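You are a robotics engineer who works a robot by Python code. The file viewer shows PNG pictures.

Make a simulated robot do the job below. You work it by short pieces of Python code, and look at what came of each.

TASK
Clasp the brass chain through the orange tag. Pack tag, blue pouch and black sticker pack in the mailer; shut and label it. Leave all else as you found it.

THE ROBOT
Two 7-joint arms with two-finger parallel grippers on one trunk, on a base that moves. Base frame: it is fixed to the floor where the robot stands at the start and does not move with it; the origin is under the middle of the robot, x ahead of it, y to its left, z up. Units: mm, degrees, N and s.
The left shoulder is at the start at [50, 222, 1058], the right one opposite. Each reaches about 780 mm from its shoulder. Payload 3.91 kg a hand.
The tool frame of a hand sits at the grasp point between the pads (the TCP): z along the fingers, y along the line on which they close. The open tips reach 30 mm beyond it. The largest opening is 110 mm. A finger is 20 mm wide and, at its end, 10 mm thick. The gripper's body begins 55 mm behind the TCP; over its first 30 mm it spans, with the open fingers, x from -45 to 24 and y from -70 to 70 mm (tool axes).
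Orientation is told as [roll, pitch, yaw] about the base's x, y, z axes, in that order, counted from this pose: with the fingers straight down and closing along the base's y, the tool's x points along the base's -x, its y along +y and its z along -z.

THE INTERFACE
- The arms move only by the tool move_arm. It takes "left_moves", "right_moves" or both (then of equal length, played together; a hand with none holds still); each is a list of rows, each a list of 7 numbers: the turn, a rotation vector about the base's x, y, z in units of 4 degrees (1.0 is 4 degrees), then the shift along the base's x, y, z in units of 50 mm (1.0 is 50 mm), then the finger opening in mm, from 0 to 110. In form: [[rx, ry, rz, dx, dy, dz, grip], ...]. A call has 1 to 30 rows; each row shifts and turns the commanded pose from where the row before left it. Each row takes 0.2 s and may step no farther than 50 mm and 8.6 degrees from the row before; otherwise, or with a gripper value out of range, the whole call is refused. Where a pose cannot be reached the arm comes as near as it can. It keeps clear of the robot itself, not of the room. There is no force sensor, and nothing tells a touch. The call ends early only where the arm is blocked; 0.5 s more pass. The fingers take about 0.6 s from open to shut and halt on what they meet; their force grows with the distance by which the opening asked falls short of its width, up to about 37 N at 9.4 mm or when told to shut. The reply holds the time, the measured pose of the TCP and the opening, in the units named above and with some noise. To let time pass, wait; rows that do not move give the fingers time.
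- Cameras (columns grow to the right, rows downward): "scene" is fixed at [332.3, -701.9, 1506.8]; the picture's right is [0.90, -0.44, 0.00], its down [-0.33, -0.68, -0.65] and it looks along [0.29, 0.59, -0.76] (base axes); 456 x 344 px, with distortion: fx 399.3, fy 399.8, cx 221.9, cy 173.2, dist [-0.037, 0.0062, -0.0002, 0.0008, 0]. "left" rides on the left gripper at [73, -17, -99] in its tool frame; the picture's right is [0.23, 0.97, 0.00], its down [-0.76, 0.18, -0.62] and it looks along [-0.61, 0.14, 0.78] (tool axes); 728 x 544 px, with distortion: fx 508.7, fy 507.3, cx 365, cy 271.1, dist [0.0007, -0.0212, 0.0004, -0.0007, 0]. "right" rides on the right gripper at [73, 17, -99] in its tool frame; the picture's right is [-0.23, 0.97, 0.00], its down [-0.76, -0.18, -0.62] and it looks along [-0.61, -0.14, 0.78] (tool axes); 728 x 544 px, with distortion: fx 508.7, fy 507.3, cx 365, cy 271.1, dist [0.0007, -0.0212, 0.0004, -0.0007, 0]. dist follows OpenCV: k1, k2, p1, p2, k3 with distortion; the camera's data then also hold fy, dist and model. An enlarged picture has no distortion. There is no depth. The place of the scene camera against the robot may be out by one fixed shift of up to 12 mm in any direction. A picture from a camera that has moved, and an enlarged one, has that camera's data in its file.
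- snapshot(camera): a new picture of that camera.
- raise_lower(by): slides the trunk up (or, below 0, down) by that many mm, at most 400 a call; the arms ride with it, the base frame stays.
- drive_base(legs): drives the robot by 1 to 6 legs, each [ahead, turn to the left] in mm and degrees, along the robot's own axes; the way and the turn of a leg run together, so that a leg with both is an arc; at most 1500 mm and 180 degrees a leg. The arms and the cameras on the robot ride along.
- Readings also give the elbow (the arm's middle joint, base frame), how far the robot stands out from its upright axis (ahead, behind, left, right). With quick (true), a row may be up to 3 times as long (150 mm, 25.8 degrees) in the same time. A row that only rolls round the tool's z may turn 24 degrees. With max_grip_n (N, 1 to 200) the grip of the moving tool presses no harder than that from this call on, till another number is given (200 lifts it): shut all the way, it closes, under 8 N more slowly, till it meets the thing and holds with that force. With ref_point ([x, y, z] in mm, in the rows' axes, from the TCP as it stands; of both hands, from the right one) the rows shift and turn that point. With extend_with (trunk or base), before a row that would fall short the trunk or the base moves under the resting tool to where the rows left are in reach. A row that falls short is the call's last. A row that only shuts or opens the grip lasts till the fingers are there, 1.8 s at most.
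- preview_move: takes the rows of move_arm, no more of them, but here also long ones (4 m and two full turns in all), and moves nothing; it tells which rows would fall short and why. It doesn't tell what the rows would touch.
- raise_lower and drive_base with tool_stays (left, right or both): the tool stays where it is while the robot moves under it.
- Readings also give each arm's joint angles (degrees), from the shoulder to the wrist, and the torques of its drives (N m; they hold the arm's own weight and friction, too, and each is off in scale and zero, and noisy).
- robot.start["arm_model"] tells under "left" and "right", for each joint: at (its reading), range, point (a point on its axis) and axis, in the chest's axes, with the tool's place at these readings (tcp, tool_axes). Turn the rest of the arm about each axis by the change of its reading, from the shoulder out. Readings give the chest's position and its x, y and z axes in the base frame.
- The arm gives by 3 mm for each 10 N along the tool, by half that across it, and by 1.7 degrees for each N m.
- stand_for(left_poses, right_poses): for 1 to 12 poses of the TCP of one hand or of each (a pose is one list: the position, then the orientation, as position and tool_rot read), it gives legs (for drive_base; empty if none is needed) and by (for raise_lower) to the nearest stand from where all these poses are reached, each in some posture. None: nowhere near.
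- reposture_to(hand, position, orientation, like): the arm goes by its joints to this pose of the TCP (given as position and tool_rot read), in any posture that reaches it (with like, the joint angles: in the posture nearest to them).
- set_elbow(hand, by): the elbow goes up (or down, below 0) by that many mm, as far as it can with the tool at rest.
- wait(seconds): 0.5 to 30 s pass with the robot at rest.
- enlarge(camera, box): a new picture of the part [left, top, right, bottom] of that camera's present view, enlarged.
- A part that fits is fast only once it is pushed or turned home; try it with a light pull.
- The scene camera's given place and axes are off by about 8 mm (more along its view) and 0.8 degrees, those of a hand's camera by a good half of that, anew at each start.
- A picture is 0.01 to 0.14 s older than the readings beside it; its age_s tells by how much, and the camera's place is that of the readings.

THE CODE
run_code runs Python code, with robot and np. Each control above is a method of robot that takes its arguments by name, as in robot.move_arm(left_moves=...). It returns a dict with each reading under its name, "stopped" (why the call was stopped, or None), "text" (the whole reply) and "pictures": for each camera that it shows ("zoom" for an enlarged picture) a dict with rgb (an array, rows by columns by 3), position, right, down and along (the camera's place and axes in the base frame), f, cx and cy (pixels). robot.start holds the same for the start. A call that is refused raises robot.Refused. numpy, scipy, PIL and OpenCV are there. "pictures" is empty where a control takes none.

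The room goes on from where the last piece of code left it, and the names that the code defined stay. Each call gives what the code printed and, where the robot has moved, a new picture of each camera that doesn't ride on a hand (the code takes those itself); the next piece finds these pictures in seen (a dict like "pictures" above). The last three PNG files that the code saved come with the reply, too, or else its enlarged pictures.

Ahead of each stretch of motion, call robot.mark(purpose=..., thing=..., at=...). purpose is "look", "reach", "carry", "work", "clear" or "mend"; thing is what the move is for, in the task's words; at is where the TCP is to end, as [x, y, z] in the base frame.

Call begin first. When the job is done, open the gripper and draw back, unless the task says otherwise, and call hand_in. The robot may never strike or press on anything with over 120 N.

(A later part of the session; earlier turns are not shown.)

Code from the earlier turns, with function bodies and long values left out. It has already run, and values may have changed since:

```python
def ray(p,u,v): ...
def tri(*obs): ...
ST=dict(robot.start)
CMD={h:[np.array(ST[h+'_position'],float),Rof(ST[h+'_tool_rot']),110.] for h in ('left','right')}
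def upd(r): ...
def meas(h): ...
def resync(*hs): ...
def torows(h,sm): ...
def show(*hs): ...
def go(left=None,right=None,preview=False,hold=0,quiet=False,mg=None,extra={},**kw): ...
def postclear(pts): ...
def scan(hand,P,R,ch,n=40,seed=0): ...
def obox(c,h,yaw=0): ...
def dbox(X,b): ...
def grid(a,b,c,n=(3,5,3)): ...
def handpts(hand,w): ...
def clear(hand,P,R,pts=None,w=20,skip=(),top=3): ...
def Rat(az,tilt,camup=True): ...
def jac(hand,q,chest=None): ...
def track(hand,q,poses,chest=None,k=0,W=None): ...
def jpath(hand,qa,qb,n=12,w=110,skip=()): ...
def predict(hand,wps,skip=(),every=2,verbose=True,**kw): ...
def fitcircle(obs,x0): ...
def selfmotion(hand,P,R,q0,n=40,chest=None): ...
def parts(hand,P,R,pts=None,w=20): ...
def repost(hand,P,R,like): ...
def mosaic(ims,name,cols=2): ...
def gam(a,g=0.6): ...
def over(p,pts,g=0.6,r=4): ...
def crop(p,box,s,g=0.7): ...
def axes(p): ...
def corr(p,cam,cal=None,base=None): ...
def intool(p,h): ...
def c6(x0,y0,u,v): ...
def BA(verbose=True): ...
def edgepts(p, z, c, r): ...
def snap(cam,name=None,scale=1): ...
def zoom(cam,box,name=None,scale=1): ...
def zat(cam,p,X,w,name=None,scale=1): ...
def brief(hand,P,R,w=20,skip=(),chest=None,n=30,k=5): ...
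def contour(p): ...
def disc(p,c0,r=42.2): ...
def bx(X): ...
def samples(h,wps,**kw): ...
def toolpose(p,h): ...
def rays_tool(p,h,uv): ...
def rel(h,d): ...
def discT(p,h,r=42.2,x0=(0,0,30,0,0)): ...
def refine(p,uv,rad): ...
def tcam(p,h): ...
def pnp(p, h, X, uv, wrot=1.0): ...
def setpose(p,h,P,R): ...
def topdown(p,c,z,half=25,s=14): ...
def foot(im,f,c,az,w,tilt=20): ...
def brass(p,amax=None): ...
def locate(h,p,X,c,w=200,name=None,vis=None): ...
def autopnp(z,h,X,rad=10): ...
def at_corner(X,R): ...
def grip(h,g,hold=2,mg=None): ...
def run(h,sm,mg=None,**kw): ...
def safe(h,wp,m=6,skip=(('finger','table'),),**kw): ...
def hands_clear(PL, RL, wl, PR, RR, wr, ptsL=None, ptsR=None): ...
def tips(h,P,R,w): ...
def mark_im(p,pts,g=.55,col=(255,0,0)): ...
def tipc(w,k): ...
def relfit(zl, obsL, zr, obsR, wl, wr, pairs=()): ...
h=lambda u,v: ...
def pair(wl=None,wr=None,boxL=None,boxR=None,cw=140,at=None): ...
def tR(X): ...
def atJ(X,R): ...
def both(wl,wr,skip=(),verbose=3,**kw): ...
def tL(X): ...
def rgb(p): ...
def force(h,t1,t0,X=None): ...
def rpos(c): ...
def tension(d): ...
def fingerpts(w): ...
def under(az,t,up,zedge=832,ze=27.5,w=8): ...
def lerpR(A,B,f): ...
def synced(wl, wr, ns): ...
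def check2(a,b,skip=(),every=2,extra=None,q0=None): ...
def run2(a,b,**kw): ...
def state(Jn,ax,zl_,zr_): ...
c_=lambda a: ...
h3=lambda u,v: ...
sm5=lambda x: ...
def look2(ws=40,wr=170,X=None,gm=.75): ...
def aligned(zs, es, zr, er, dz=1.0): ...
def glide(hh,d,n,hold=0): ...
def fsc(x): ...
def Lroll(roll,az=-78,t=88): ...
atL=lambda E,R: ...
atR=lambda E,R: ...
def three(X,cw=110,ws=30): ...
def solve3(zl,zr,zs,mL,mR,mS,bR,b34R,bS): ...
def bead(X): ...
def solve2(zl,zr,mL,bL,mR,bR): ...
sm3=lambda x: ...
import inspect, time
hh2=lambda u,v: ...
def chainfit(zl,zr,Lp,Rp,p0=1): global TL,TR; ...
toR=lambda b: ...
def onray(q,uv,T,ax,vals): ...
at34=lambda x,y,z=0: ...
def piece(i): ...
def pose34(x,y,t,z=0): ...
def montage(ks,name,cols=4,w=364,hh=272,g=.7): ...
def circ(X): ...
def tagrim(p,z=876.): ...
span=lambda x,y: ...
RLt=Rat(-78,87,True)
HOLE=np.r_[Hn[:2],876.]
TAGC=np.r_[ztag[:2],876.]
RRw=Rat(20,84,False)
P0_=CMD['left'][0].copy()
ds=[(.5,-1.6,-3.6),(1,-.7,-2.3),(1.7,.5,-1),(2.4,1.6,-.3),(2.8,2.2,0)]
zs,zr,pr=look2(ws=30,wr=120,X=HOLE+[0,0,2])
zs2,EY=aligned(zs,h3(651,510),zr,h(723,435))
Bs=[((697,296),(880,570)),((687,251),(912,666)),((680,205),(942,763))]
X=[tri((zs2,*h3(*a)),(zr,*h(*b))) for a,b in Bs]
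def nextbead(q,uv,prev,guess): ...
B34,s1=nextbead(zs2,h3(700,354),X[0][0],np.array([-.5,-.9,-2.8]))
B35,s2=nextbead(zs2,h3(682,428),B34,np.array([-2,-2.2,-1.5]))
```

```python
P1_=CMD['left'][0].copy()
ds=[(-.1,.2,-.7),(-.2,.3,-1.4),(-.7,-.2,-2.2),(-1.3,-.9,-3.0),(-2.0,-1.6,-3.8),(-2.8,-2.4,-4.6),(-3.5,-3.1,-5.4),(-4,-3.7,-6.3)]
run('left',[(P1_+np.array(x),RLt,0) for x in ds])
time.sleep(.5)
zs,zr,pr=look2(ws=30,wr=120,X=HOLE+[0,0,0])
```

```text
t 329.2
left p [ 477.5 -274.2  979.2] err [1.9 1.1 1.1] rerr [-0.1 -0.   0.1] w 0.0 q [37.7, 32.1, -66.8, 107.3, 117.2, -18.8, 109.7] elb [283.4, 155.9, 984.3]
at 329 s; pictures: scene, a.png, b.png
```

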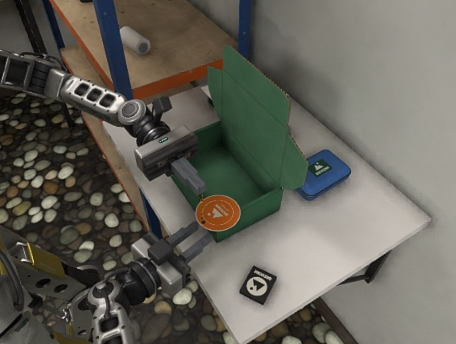

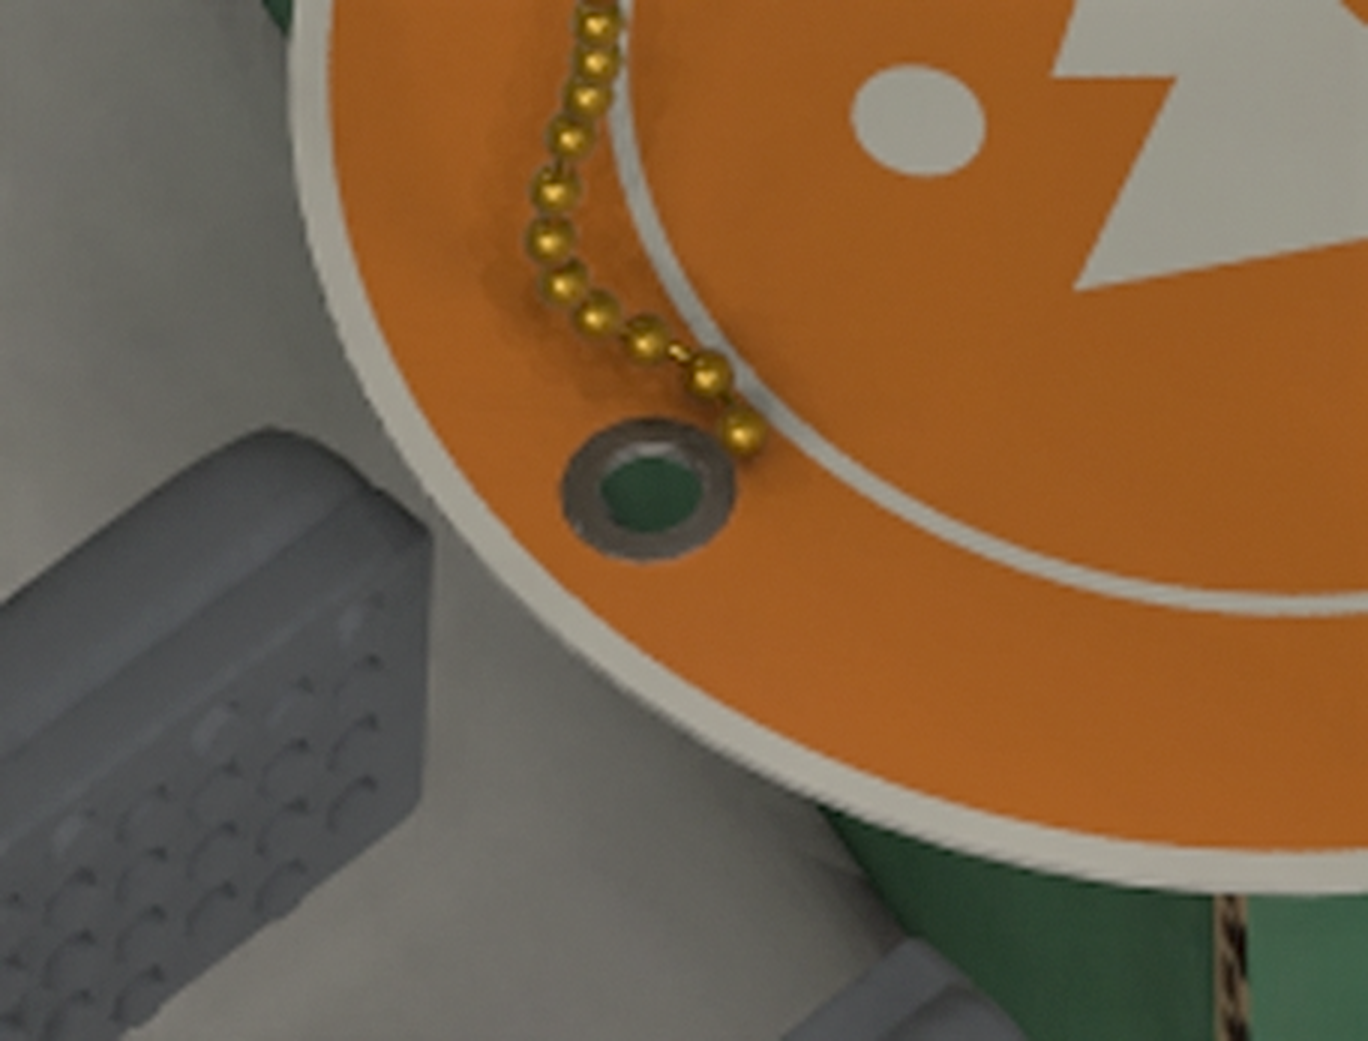

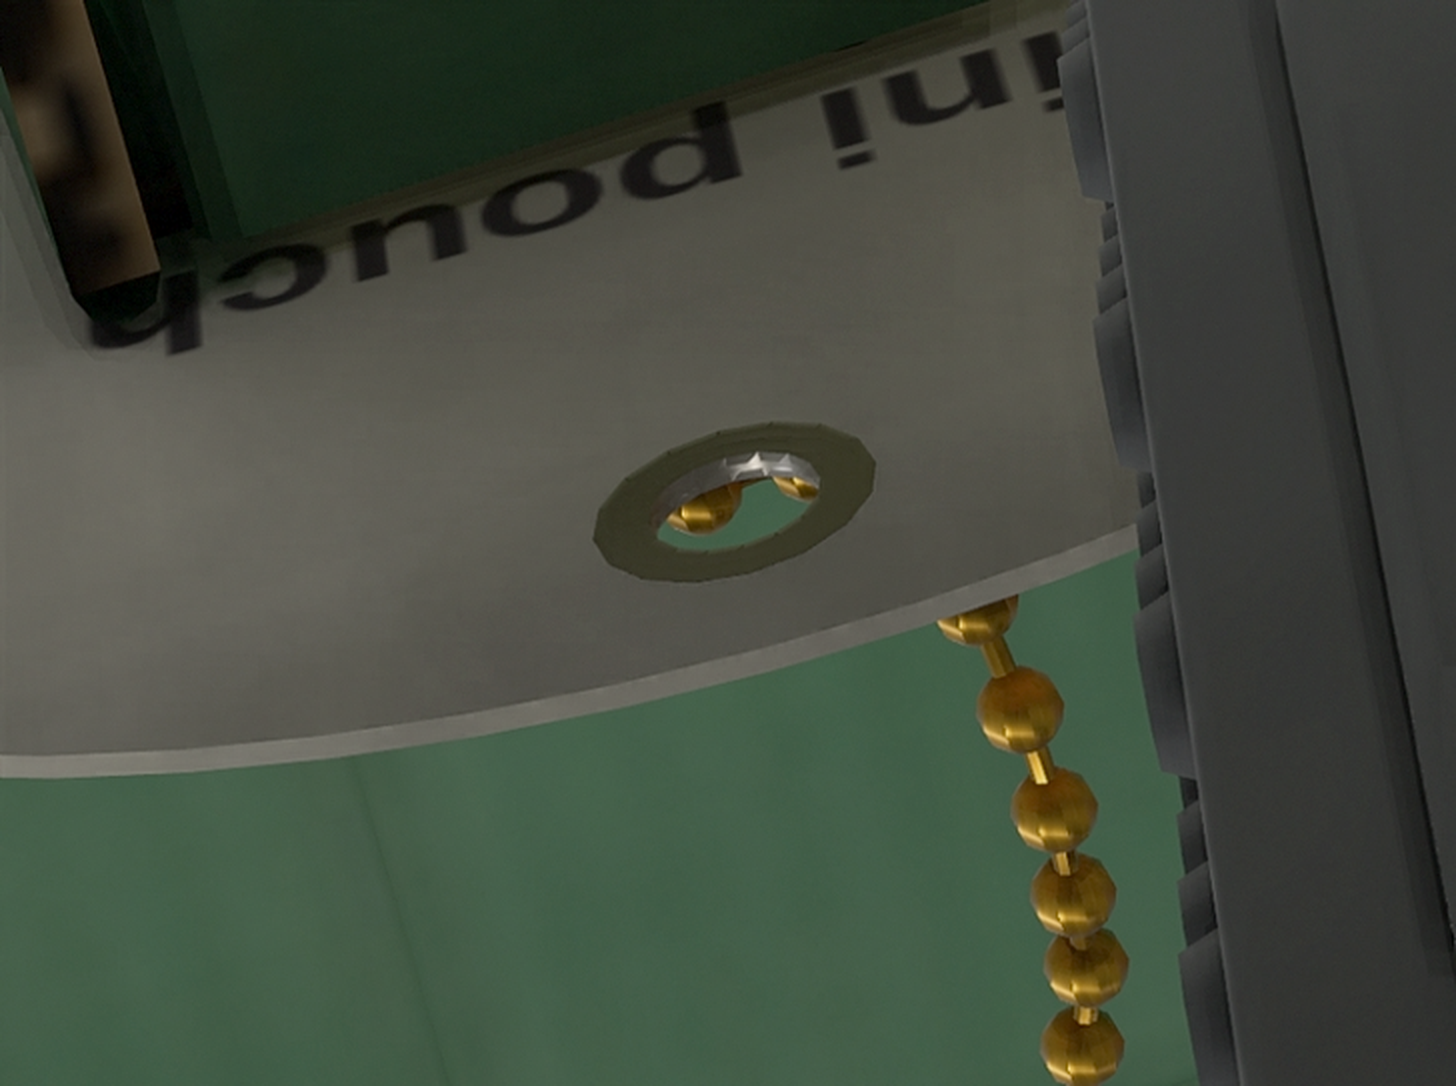

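```python
zs2,EY=aligned(zs,h3(648,490),zr,h(734,502));print(EY)
TR=toolpose(zr,'right');print('eyelet in R',tR(EY))
plumb0=EY+np.array([4.2,4.6,0])-P1_*[1,1,0]      # plumb line against the left TCP
tip0=EY[2]+1.0-P1_[2]
Xd=TR[0]+TR[1]@np.array([7,0,15.5]);print(Xd,Xd-EY,'from tag centre',np.linalg.norm((Xd-TAGC)[:2]))
PLd=np.r_[Xd[:2]-plumb0[:2],Xd[2]-tip0];print(PLd,PLd-P1_)
print(clear('left',PLd,RLt,None,0),hands_clear(PLd,RLt,0,*CMD['right']))
```

```text
[ 483.8 -302.3  875.6]
eyelet in R [-24.2   2.1  29.4]
[ 468.6 -310.2  846. ] [-15.2  -7.9 -29.6] from tag centre 53.35361976796206
[ 460.3 -284.1  953.7] [-19.4 -12.5 -30.6]
[(34, 'body', 'box'), (44, 'body', 'tag'), (54, 'wrist', 'box')] [(24.0, 'lbody', 'rbody'), (24.0, 'rbody', 'lbody'), (50.1, 'lbody', 'rhouse')]
at 329 s; pictures: none, as the robot has not moved
```

```python
D0=CMD['left'][0]-P1_;D1=PLd-P1_;n=14;sm=[]
for i in range(1,n+1):
    f=sm5(i/9);z=D0[2]+(0.5-D0[2])*sm3(i/4)+(D1[2]-0.5)*sm3((i-6)/(n-6))
    sm.append((P1_+np.r_[D0[:2]+(D1[:2]-D0[:2])*f,z],RLt,0))
robot.mark(purpose='mend',thing='brass chain ball end',at=[float(x) for x in PLd])
run('left',sm)
time.sleep(1.0)
zs,zr,pr=look2(ws=36,wr=170,X=Xd+[0,0,6])
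```

```text
t 332.4
left p [ 460.5 -284.   952.3] err [ 0.2  0.1 -1.4] rerr [-0.1 -0.   0.1] w 0.0 q [32.7, 30.5, -66.5, 106.5, 116.1, -18.5, 105.6] elb [266.3, 144.8, 964.9]
at 333 s; pictures: scene, a.png, b.png
```

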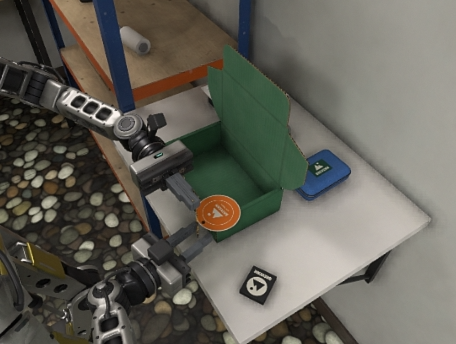

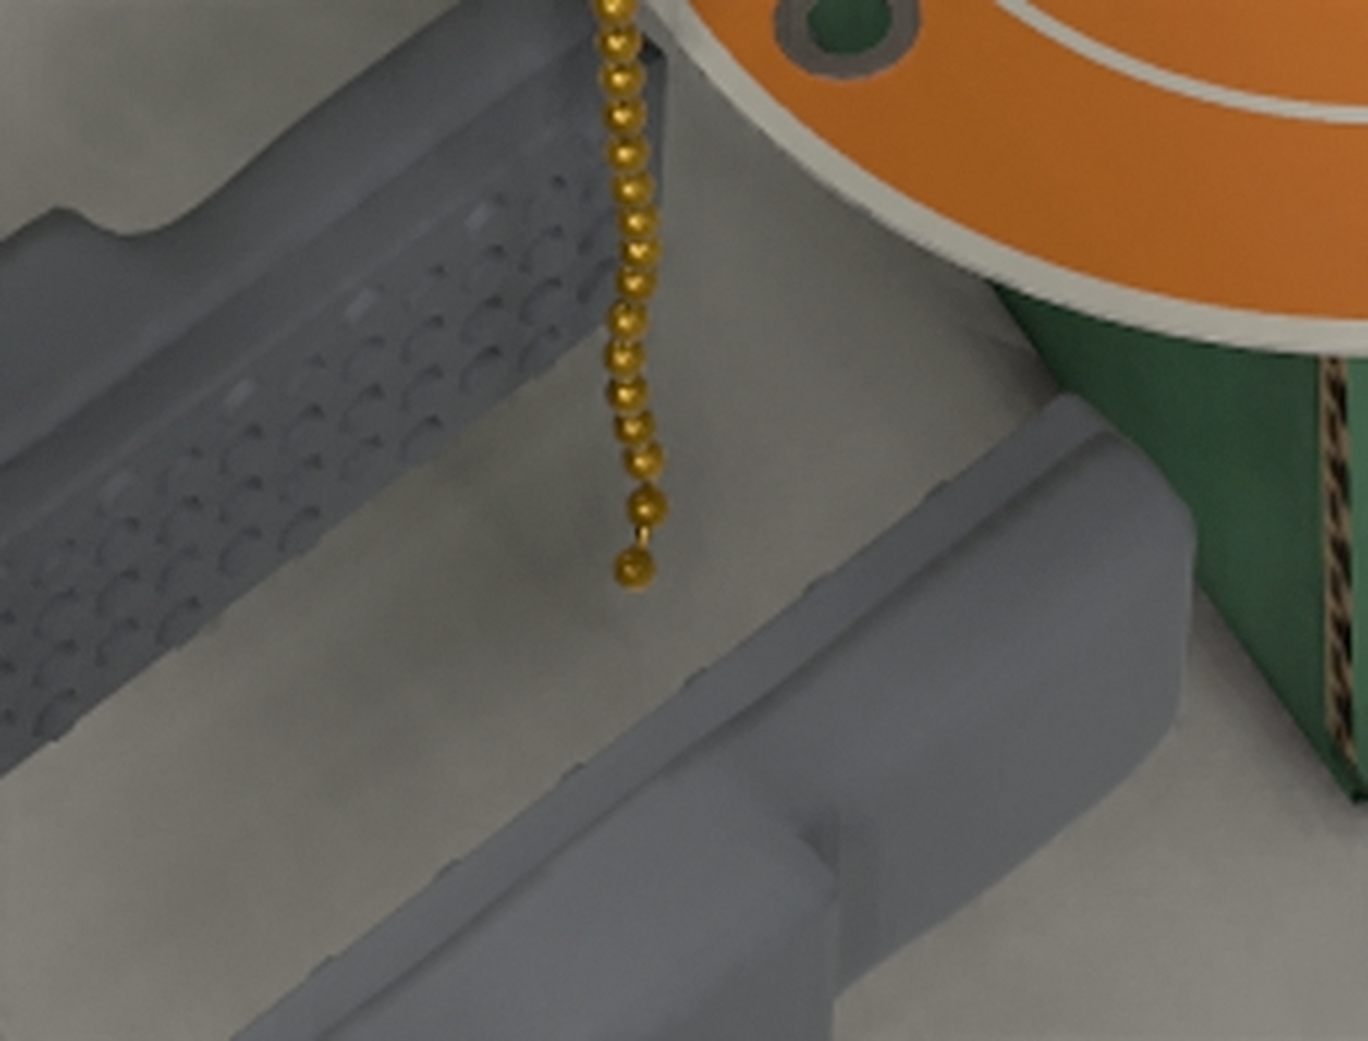

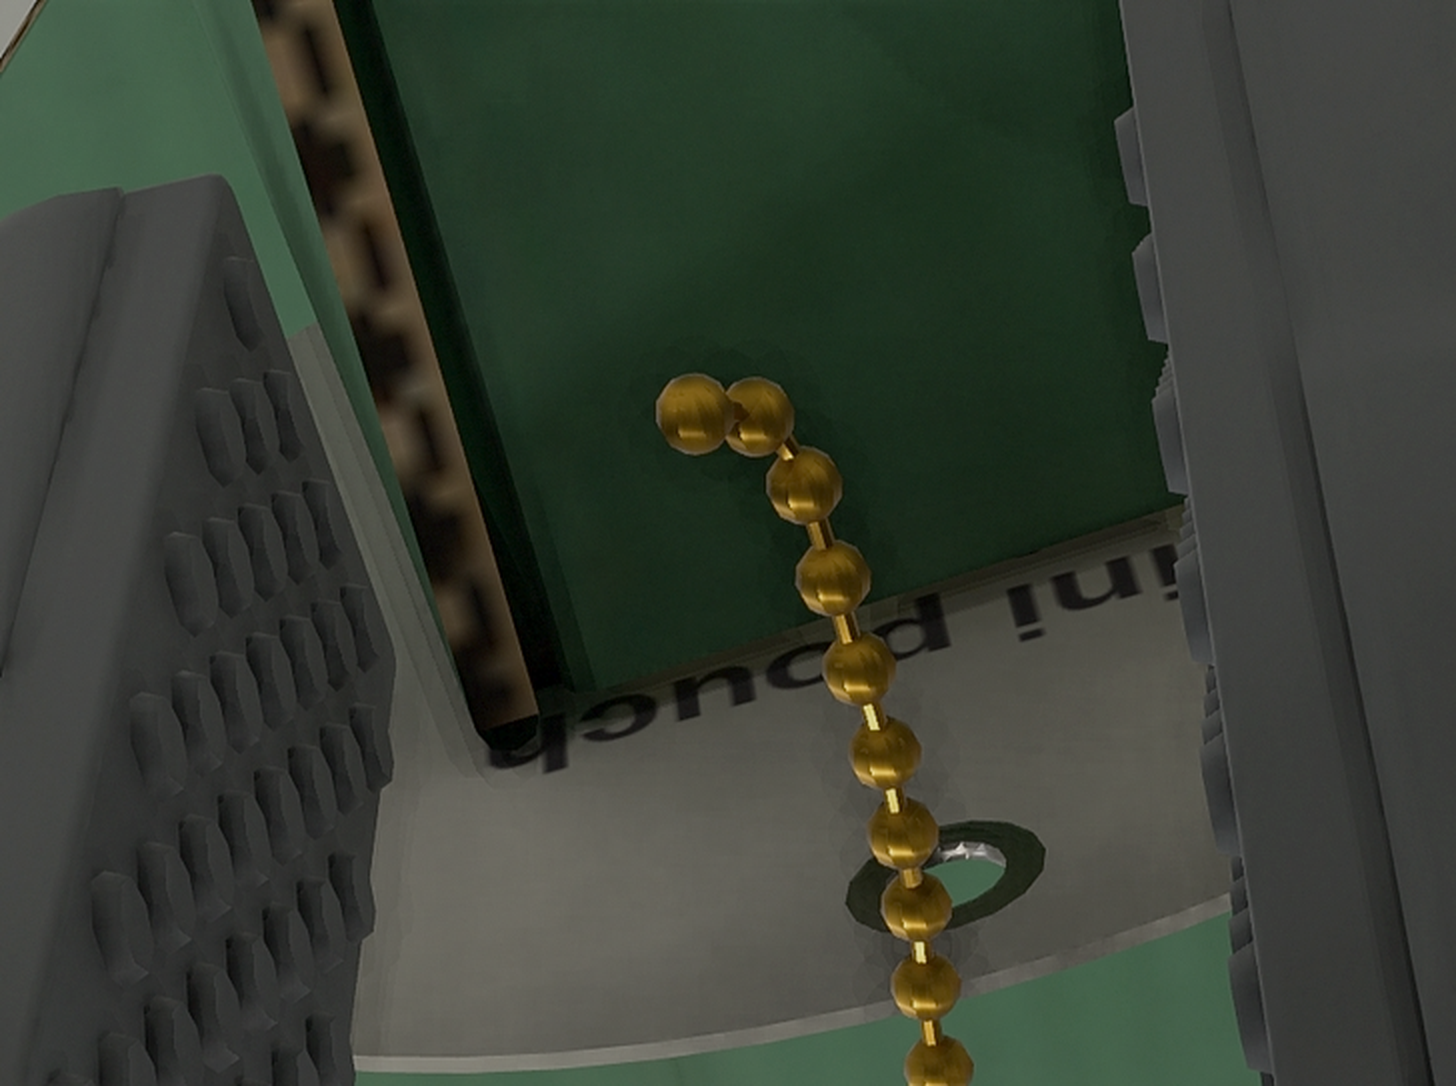

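```python
zs2,EY=aligned(zs,h3(846,20),zr,h(946,877));print(EY)
TR=toolpose(zr,'right')
Bs=[((634,569),(696,414)),((647,507),(756,415)),((644,461),(803,486)),((634,427),(832,578)),((627,394),(859,669))]
X=[tri((zs2,*h3(*a)),(zr,*h(*b))) for a,b in Bs]
for x,e in X: print(tR(x),e)
b=tR(X[0][0]);assert 2<b[0]<9 and 8<b[2]<20
PRq=CMD['right'][0].copy()
robot.mark(purpose='mend',thing='brass chain ball end',at=[float(x) for x in PRq])
run('right',[(PRq,RRw,16),(PRq,RRw,7),(PRq,RRw,7),(PRq,RRw,2.22),(PRq,RRw,2.22),(PRq,RRw,2.22)])
tqL0=np.array(ST['left_joint torques']);tqR0=np.array(ST['right_joint torques'])
zs,zr,pr=look2(ws=50,wr=170,X=Xd+[0,0,6])
```

```text
[ 483.8 -302.3  875.7]
[ 6.1  0.4 14.2] [0. 0.]
[ 4.3  1.9 16.5] [0.1 0.1]
[ 1.4  2.6 16.8] [0. 0.]
[-1.7  2.8 16.2] [0.1 0.1]
[-4.8  2.9 15.7] [0. 0.]
t 335.3
right p [ 453.6 -314.4  855.6] err [-0.3 -0.6  2.2] rerr [-0.  -0.1  0.1] w 2.2 q [20.4, 48.1, -89.1, 117.6, -69.7, -65.3, 108.0] elb [251.1, -645.9, 986.7]
at 335 s; pictures: scene, a.png, b.png
```

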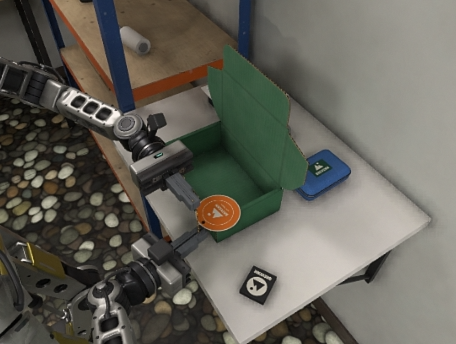

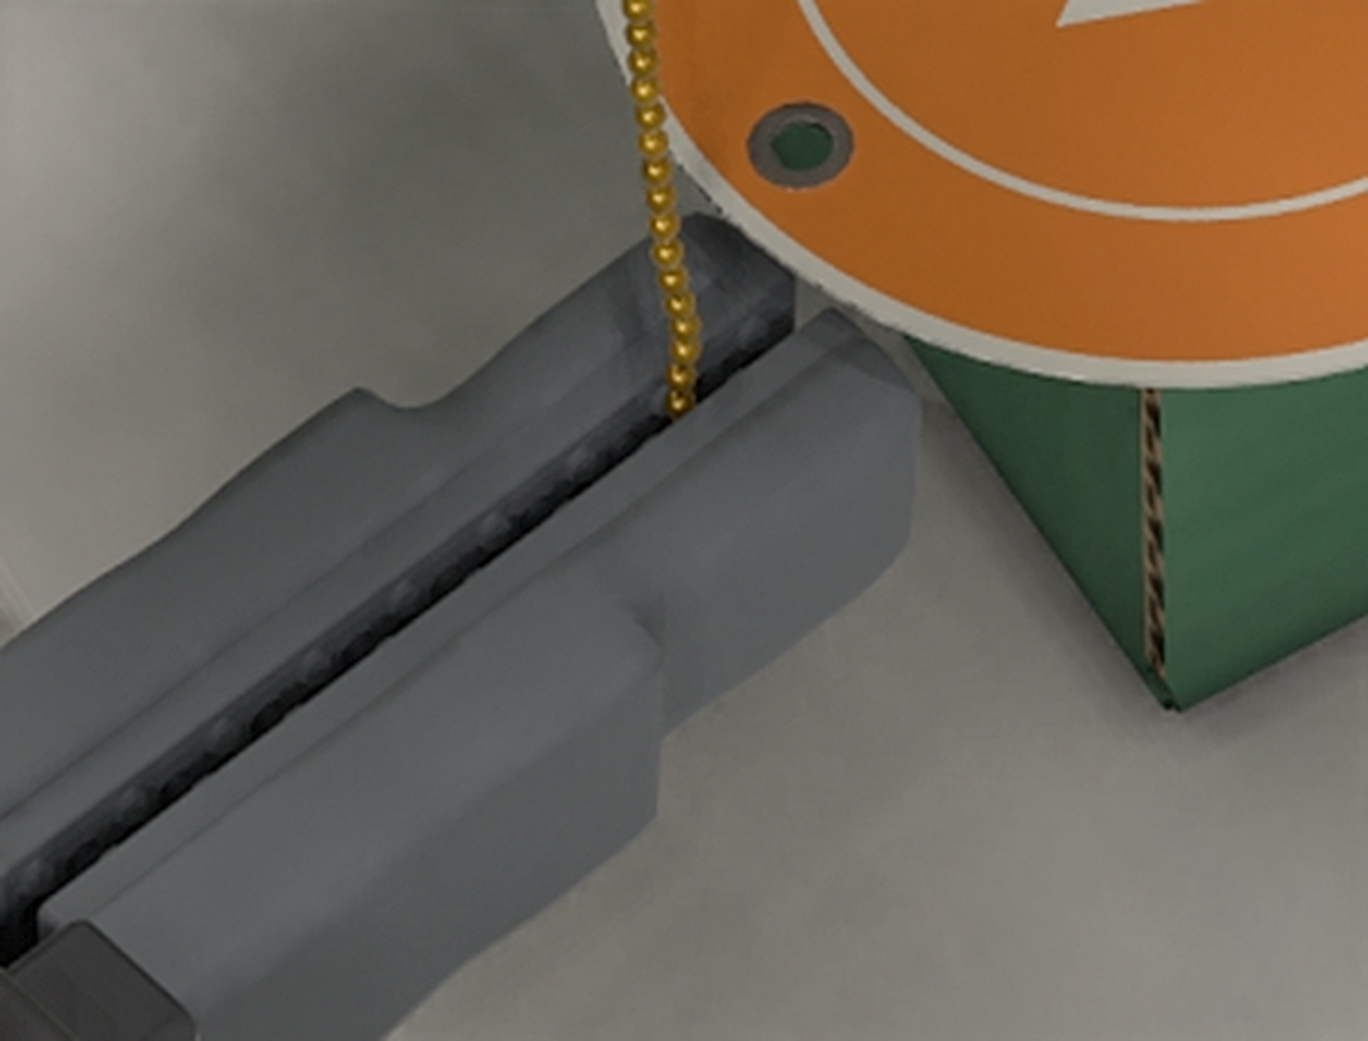

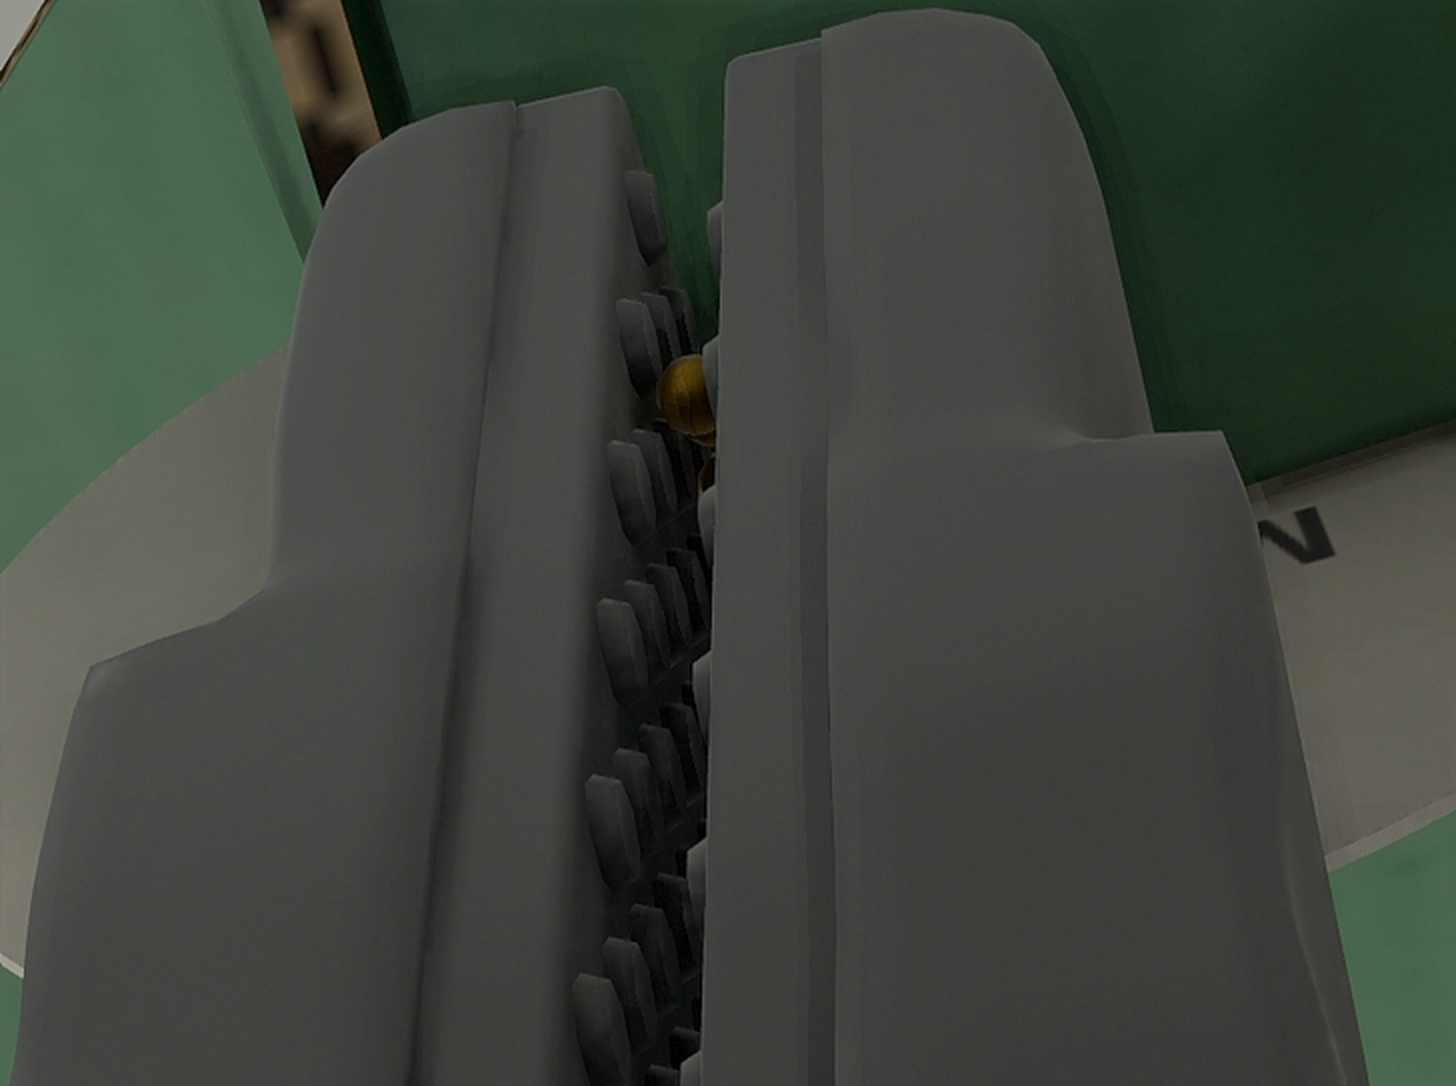

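```python
glide('left',[0,0,12.5],6,hold=1)
print('force L',force('left',ST['left_joint torques'],tqL0),'R',force('right',ST['right_joint torques'],tqR0))
za=zat('right',snap('right'),Xd+[0,0,10],170,'c.png',1.5)
f_=force('left',ST['left_joint torques'],tqL0)
if abs(f_[2])<5:
    run('right',[(PRq,RRw,7),(PRq,RRw,28)])
    time.sleep(.8)
zs,zr,pr=look2(ws=36,wr=170,X=Xd+[0,0,14])
```

```text
t 336.8
left p [ 460.7 -282.9  964.2] err [ 0.4  1.2 -2. ] rerr [0.1 0.  0.1] w 0.0 q [35.8, 31.6, -68.6, 108.3, 114.7, -16.5, 109.6] elb [273.6, 151.4, 975.0]
force L [-1.2  2.4  6.6] R [ 1.2  0.7 -5.4]
at 337 s; pictures: scene, c.png, a.png, b.png
```

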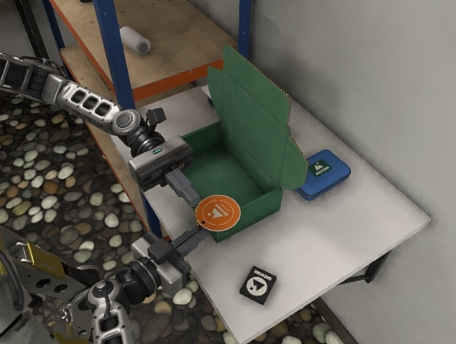

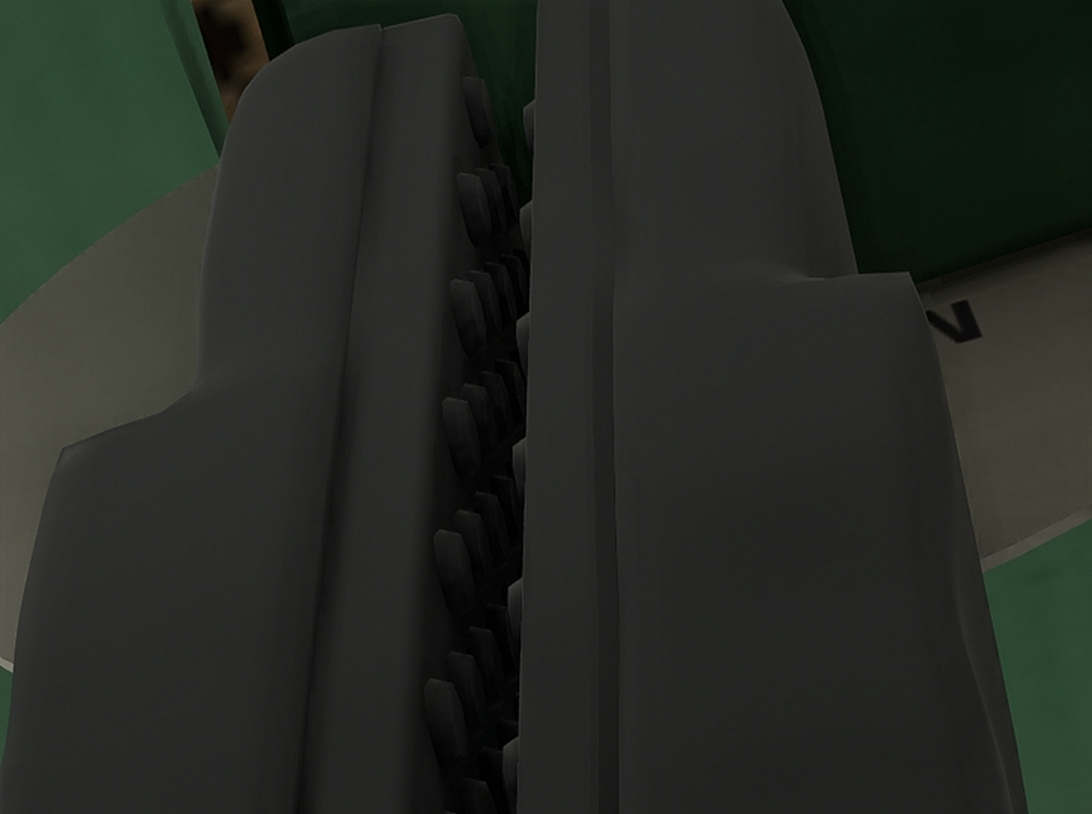

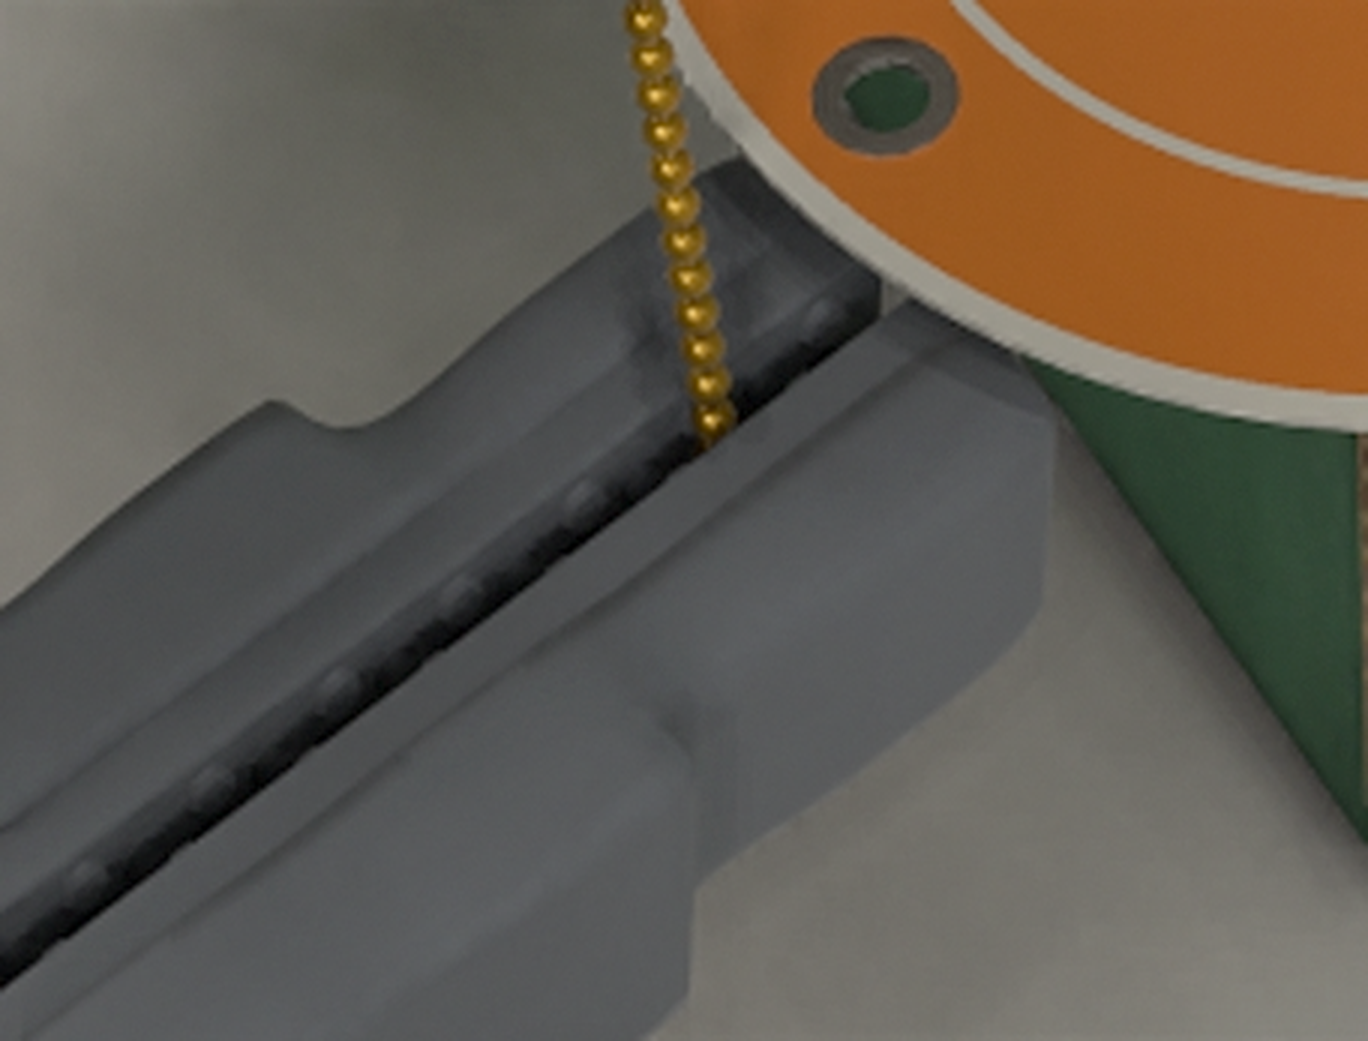

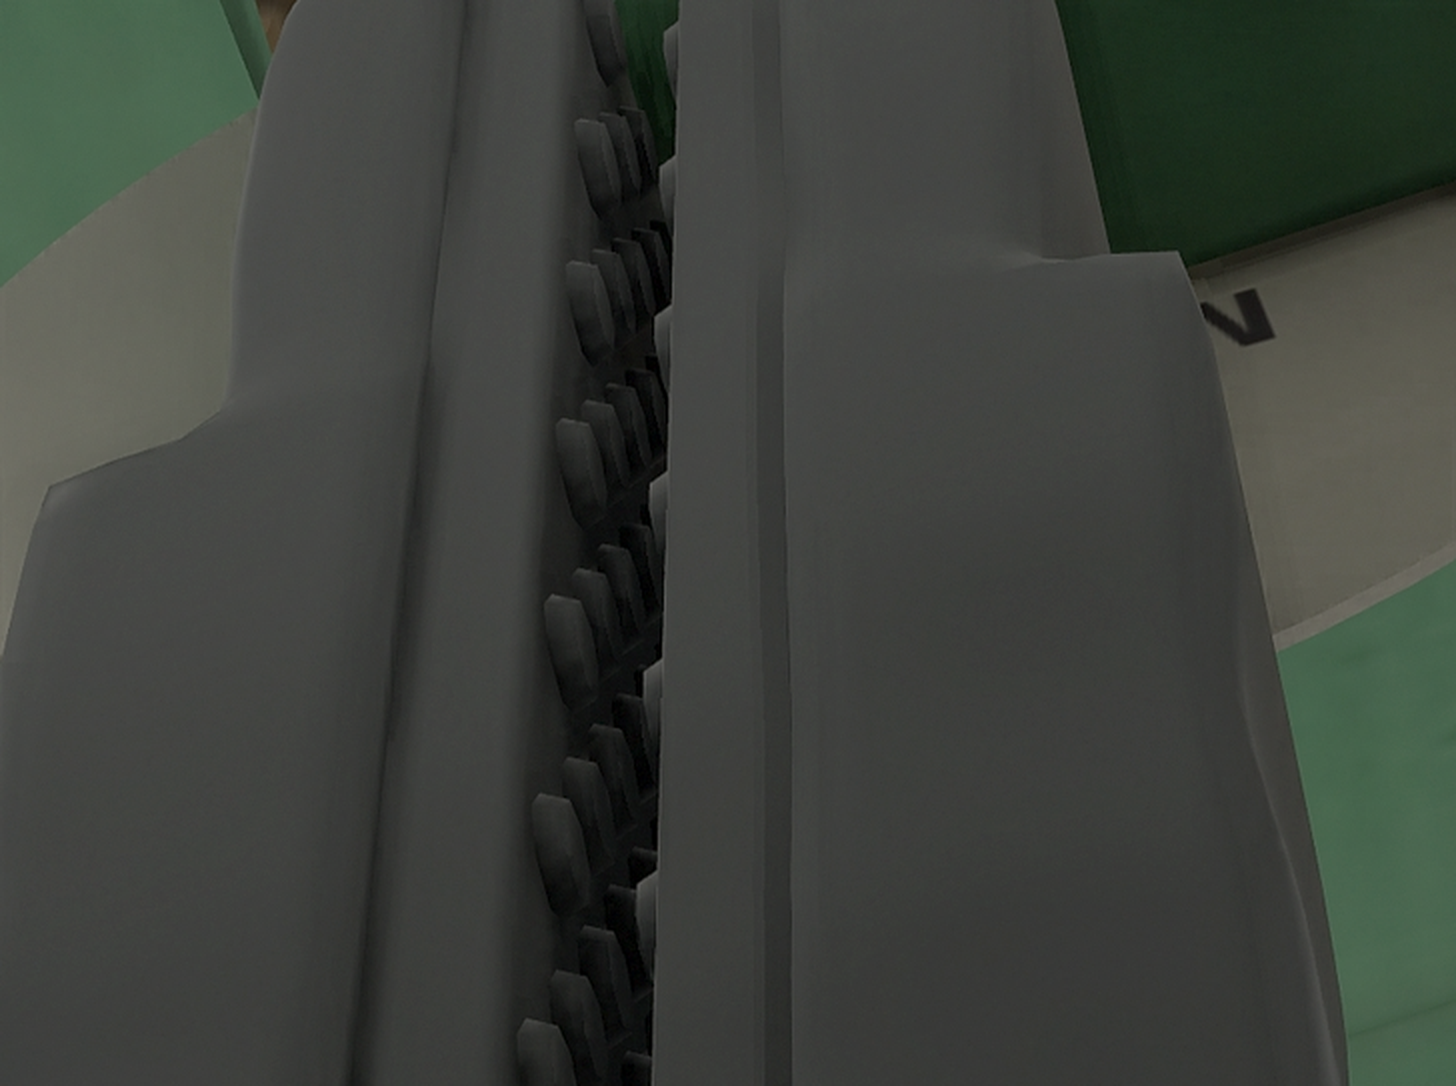

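```python
P0_=CMD['left'][0].copy()
run('left',[(P0_+[0,0,z],RLt,0) for z in (1.5,3,4,4,2.5,0,-1.2,-1.2)])
print('force L',force('left',ST['left_joint torques'],tqL0),'R',force('right',ST['right_joint torques'],tqR0))
run('right',[(PRq,RRw,7),(PRq,RRw,28)])
time.sleep(.8)
zs,zr,pr=look2(ws=36,wr=170,X=Xd+[0,0,14])
```

```text
t 338.8
left p [ 460.7 -282.3  964.8] err [ 0.4  1.8 -0.2] rerr [-0.1 -0.   0.2] w 0.0 q [35.3, 31.6, -68.2, 108.4, 114.9, -16.8, 109.2] elb [274.0, 151.8, 972.9]
force L [ 0.8 -1.5  0.2] R [ 0.3  0.3 -0.2]
t 339.4
right p [ 454.  -313.8  854.8] err [ 0.1 -0.   1.4] rerr [-0.1 -0.   0.2] w 28.5 q [20.4, 48.0, -89.0, 117.6, -69.7, -65.3, 108.0] elb [251.1, -645.9, 986.7]
at 340 s; pictures: scene, a.png, b.png
```

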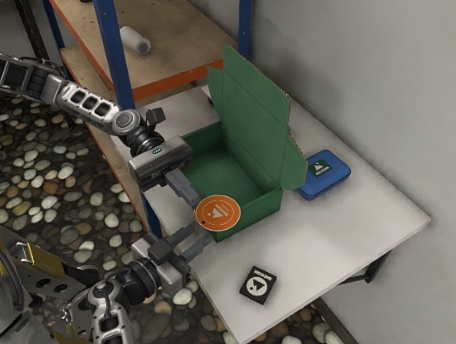

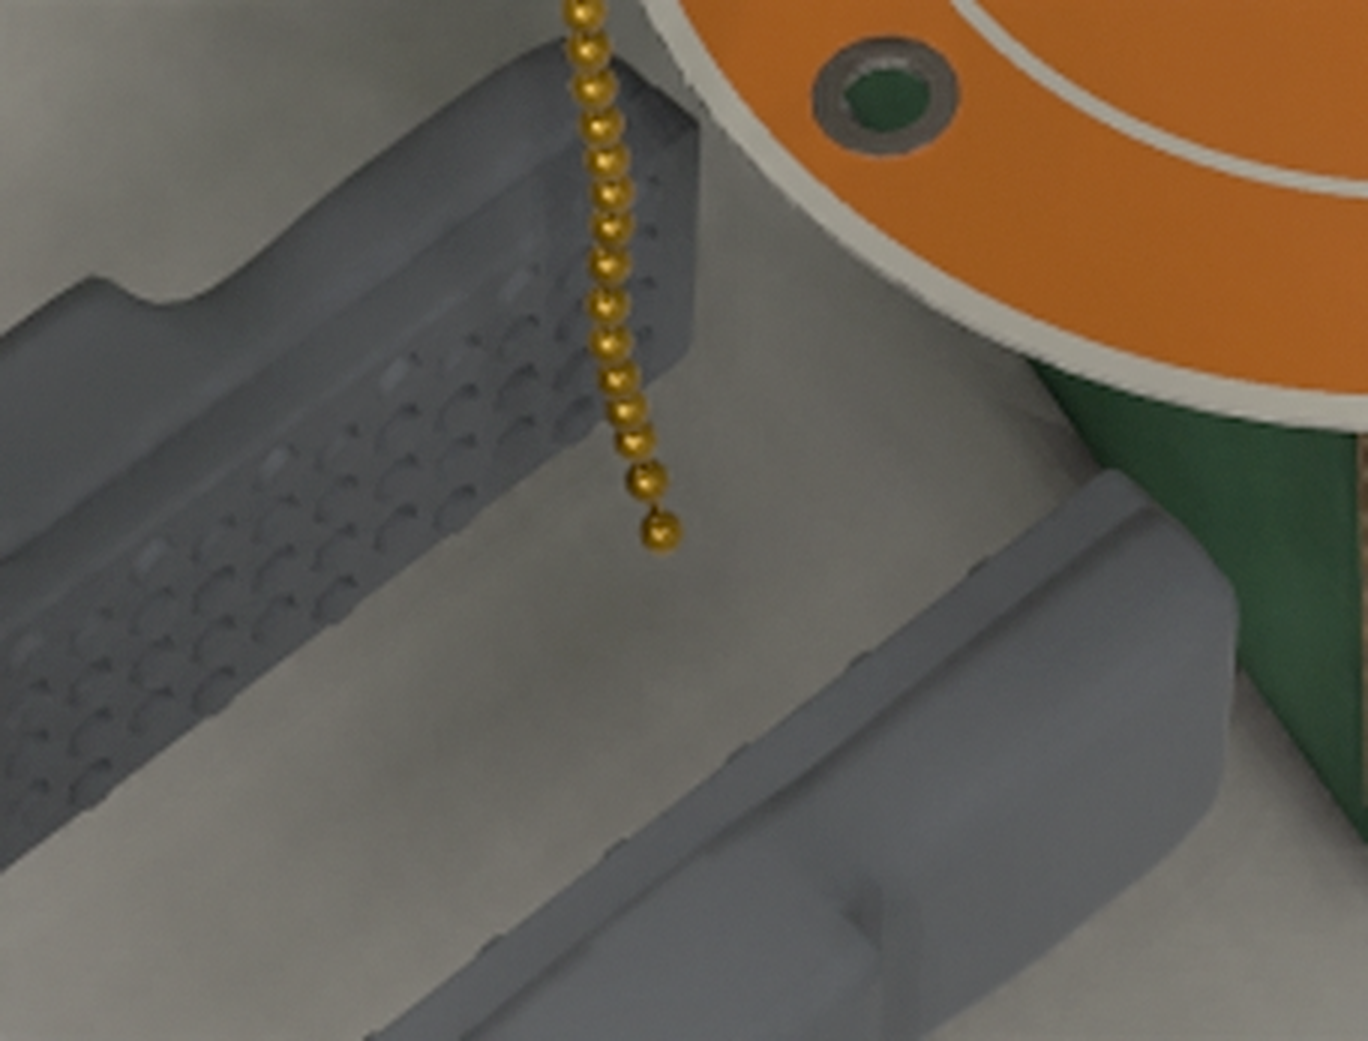

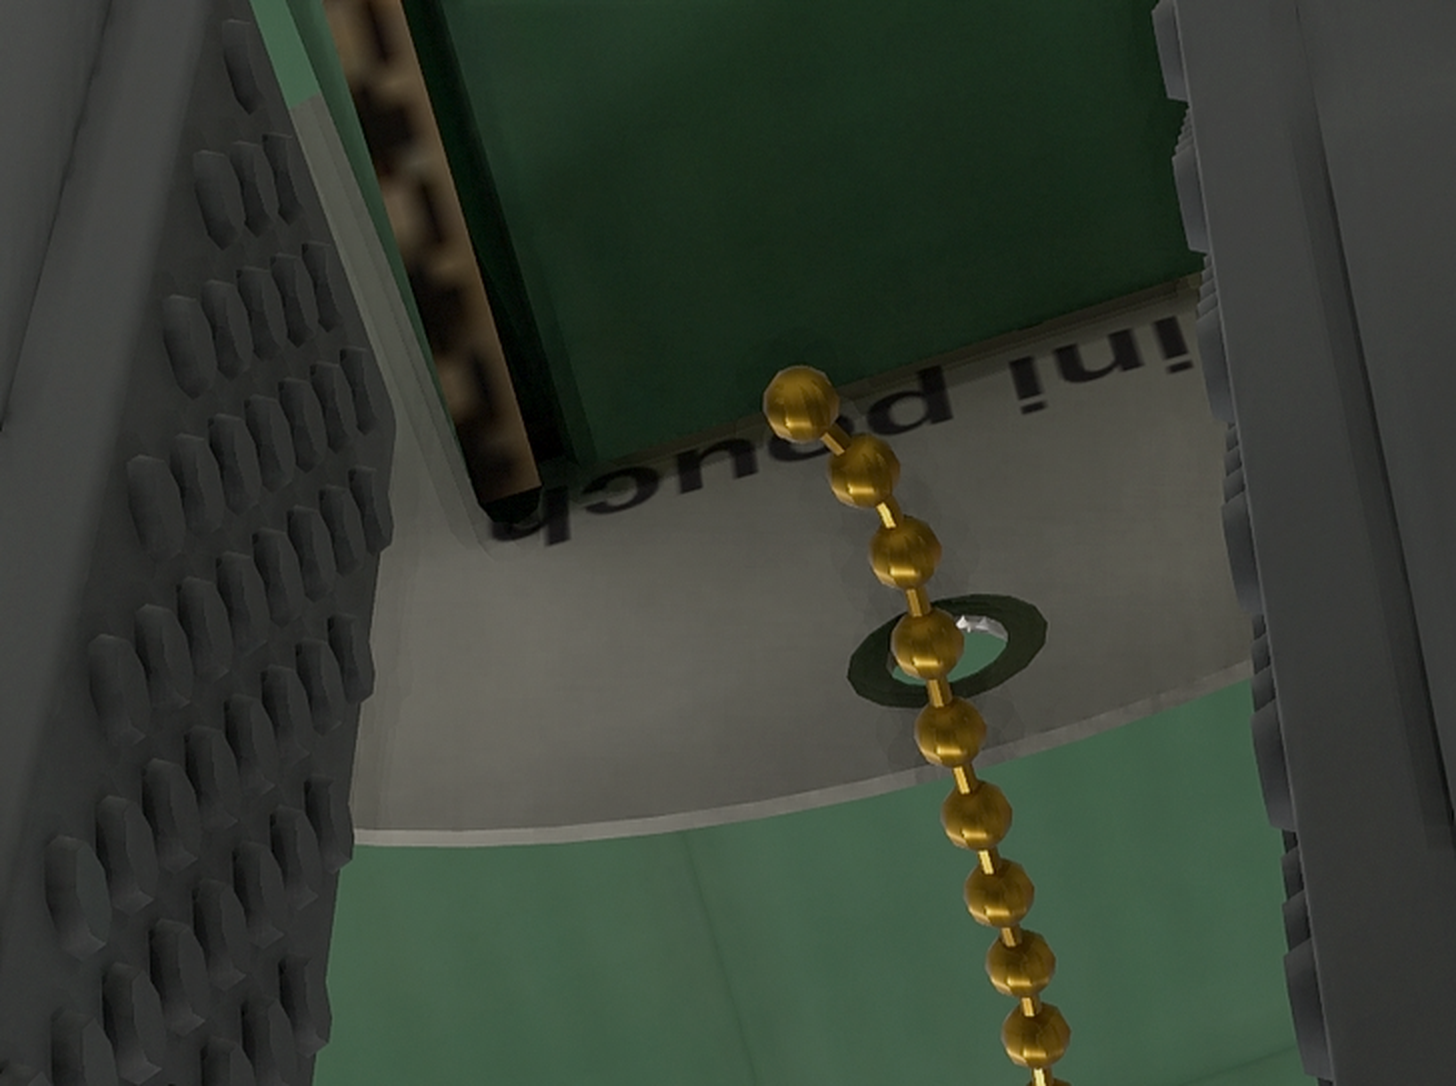

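```python
zs2,EY=aligned(zs,h3(886,96),zr,h(947,651));print(EY)
Bs=[((661,532),(801,404)),((647,480),(864,471)),((634,441),(905,552)),((627,409),(927,644)),((619,378),(950,732))]
X=np.array([tri((zs2,*h3(*a)),(zr,*h(*b)))[0] for a,b in Bs]);print(X-EY,np.diff(X,axis=0),np.linalg.norm(np.diff(X,axis=0),axis=1))
tip=2*X[0]-X[1];print('tip',tip-EY)
D=-(tip-EY)+[0,0,3.2];print(D)
P0_=CMD['left'][0].copy();n=14;sm=[]
for i in range(1,n+1):
    f=sm5((i-4)/(n-4));sm.append((P0_+np.r_[D[:2]*f,(D[2]+1)*sm3(i/7)-sm3((i-9)/5)],RLt,0))
robot.mark(purpose='mend',thing='brass chain through the eyelet of the orange tag',at=[float(x) for x in P0_+D])
run('left',sm)
time.sleep(1.0)
zs,zr,pr=look2(ws=30,wr=120,X=HOLE+[0,0,4])
```

```text
[ 483.2 -300.7  876.3]
[[-16.1  -6.4 -20.5]
 [-16.1  -5.  -17.6]
 [-16.5  -4.4 -14.6]
 [-16.7  -4.5 -11.3]
 [-17.   -4.6  -8.1]] [[-0.   1.4  2.9]
 [-0.3  0.6  3. ]
 [-0.3 -0.1  3.3]
 [-0.3 -0.1  3.2]] [3.2 3.1 3.3 3.2]
tip [-16.1  -7.7 -23.4]
[16.1  7.7 26.6]
t 342.6
left p [ 476.4 -273.8  991. ] err [ 0.   2.5 -0.7] rerr [-0.1 -0.   0.1] w 0.0 q [40.7, 32.9, -68.5, 109.2, 115.1, -17.1, 114.5] elb [289.7, 158.1, 993.6]
at 343 s; pictures: scene, a.png, b.png
```

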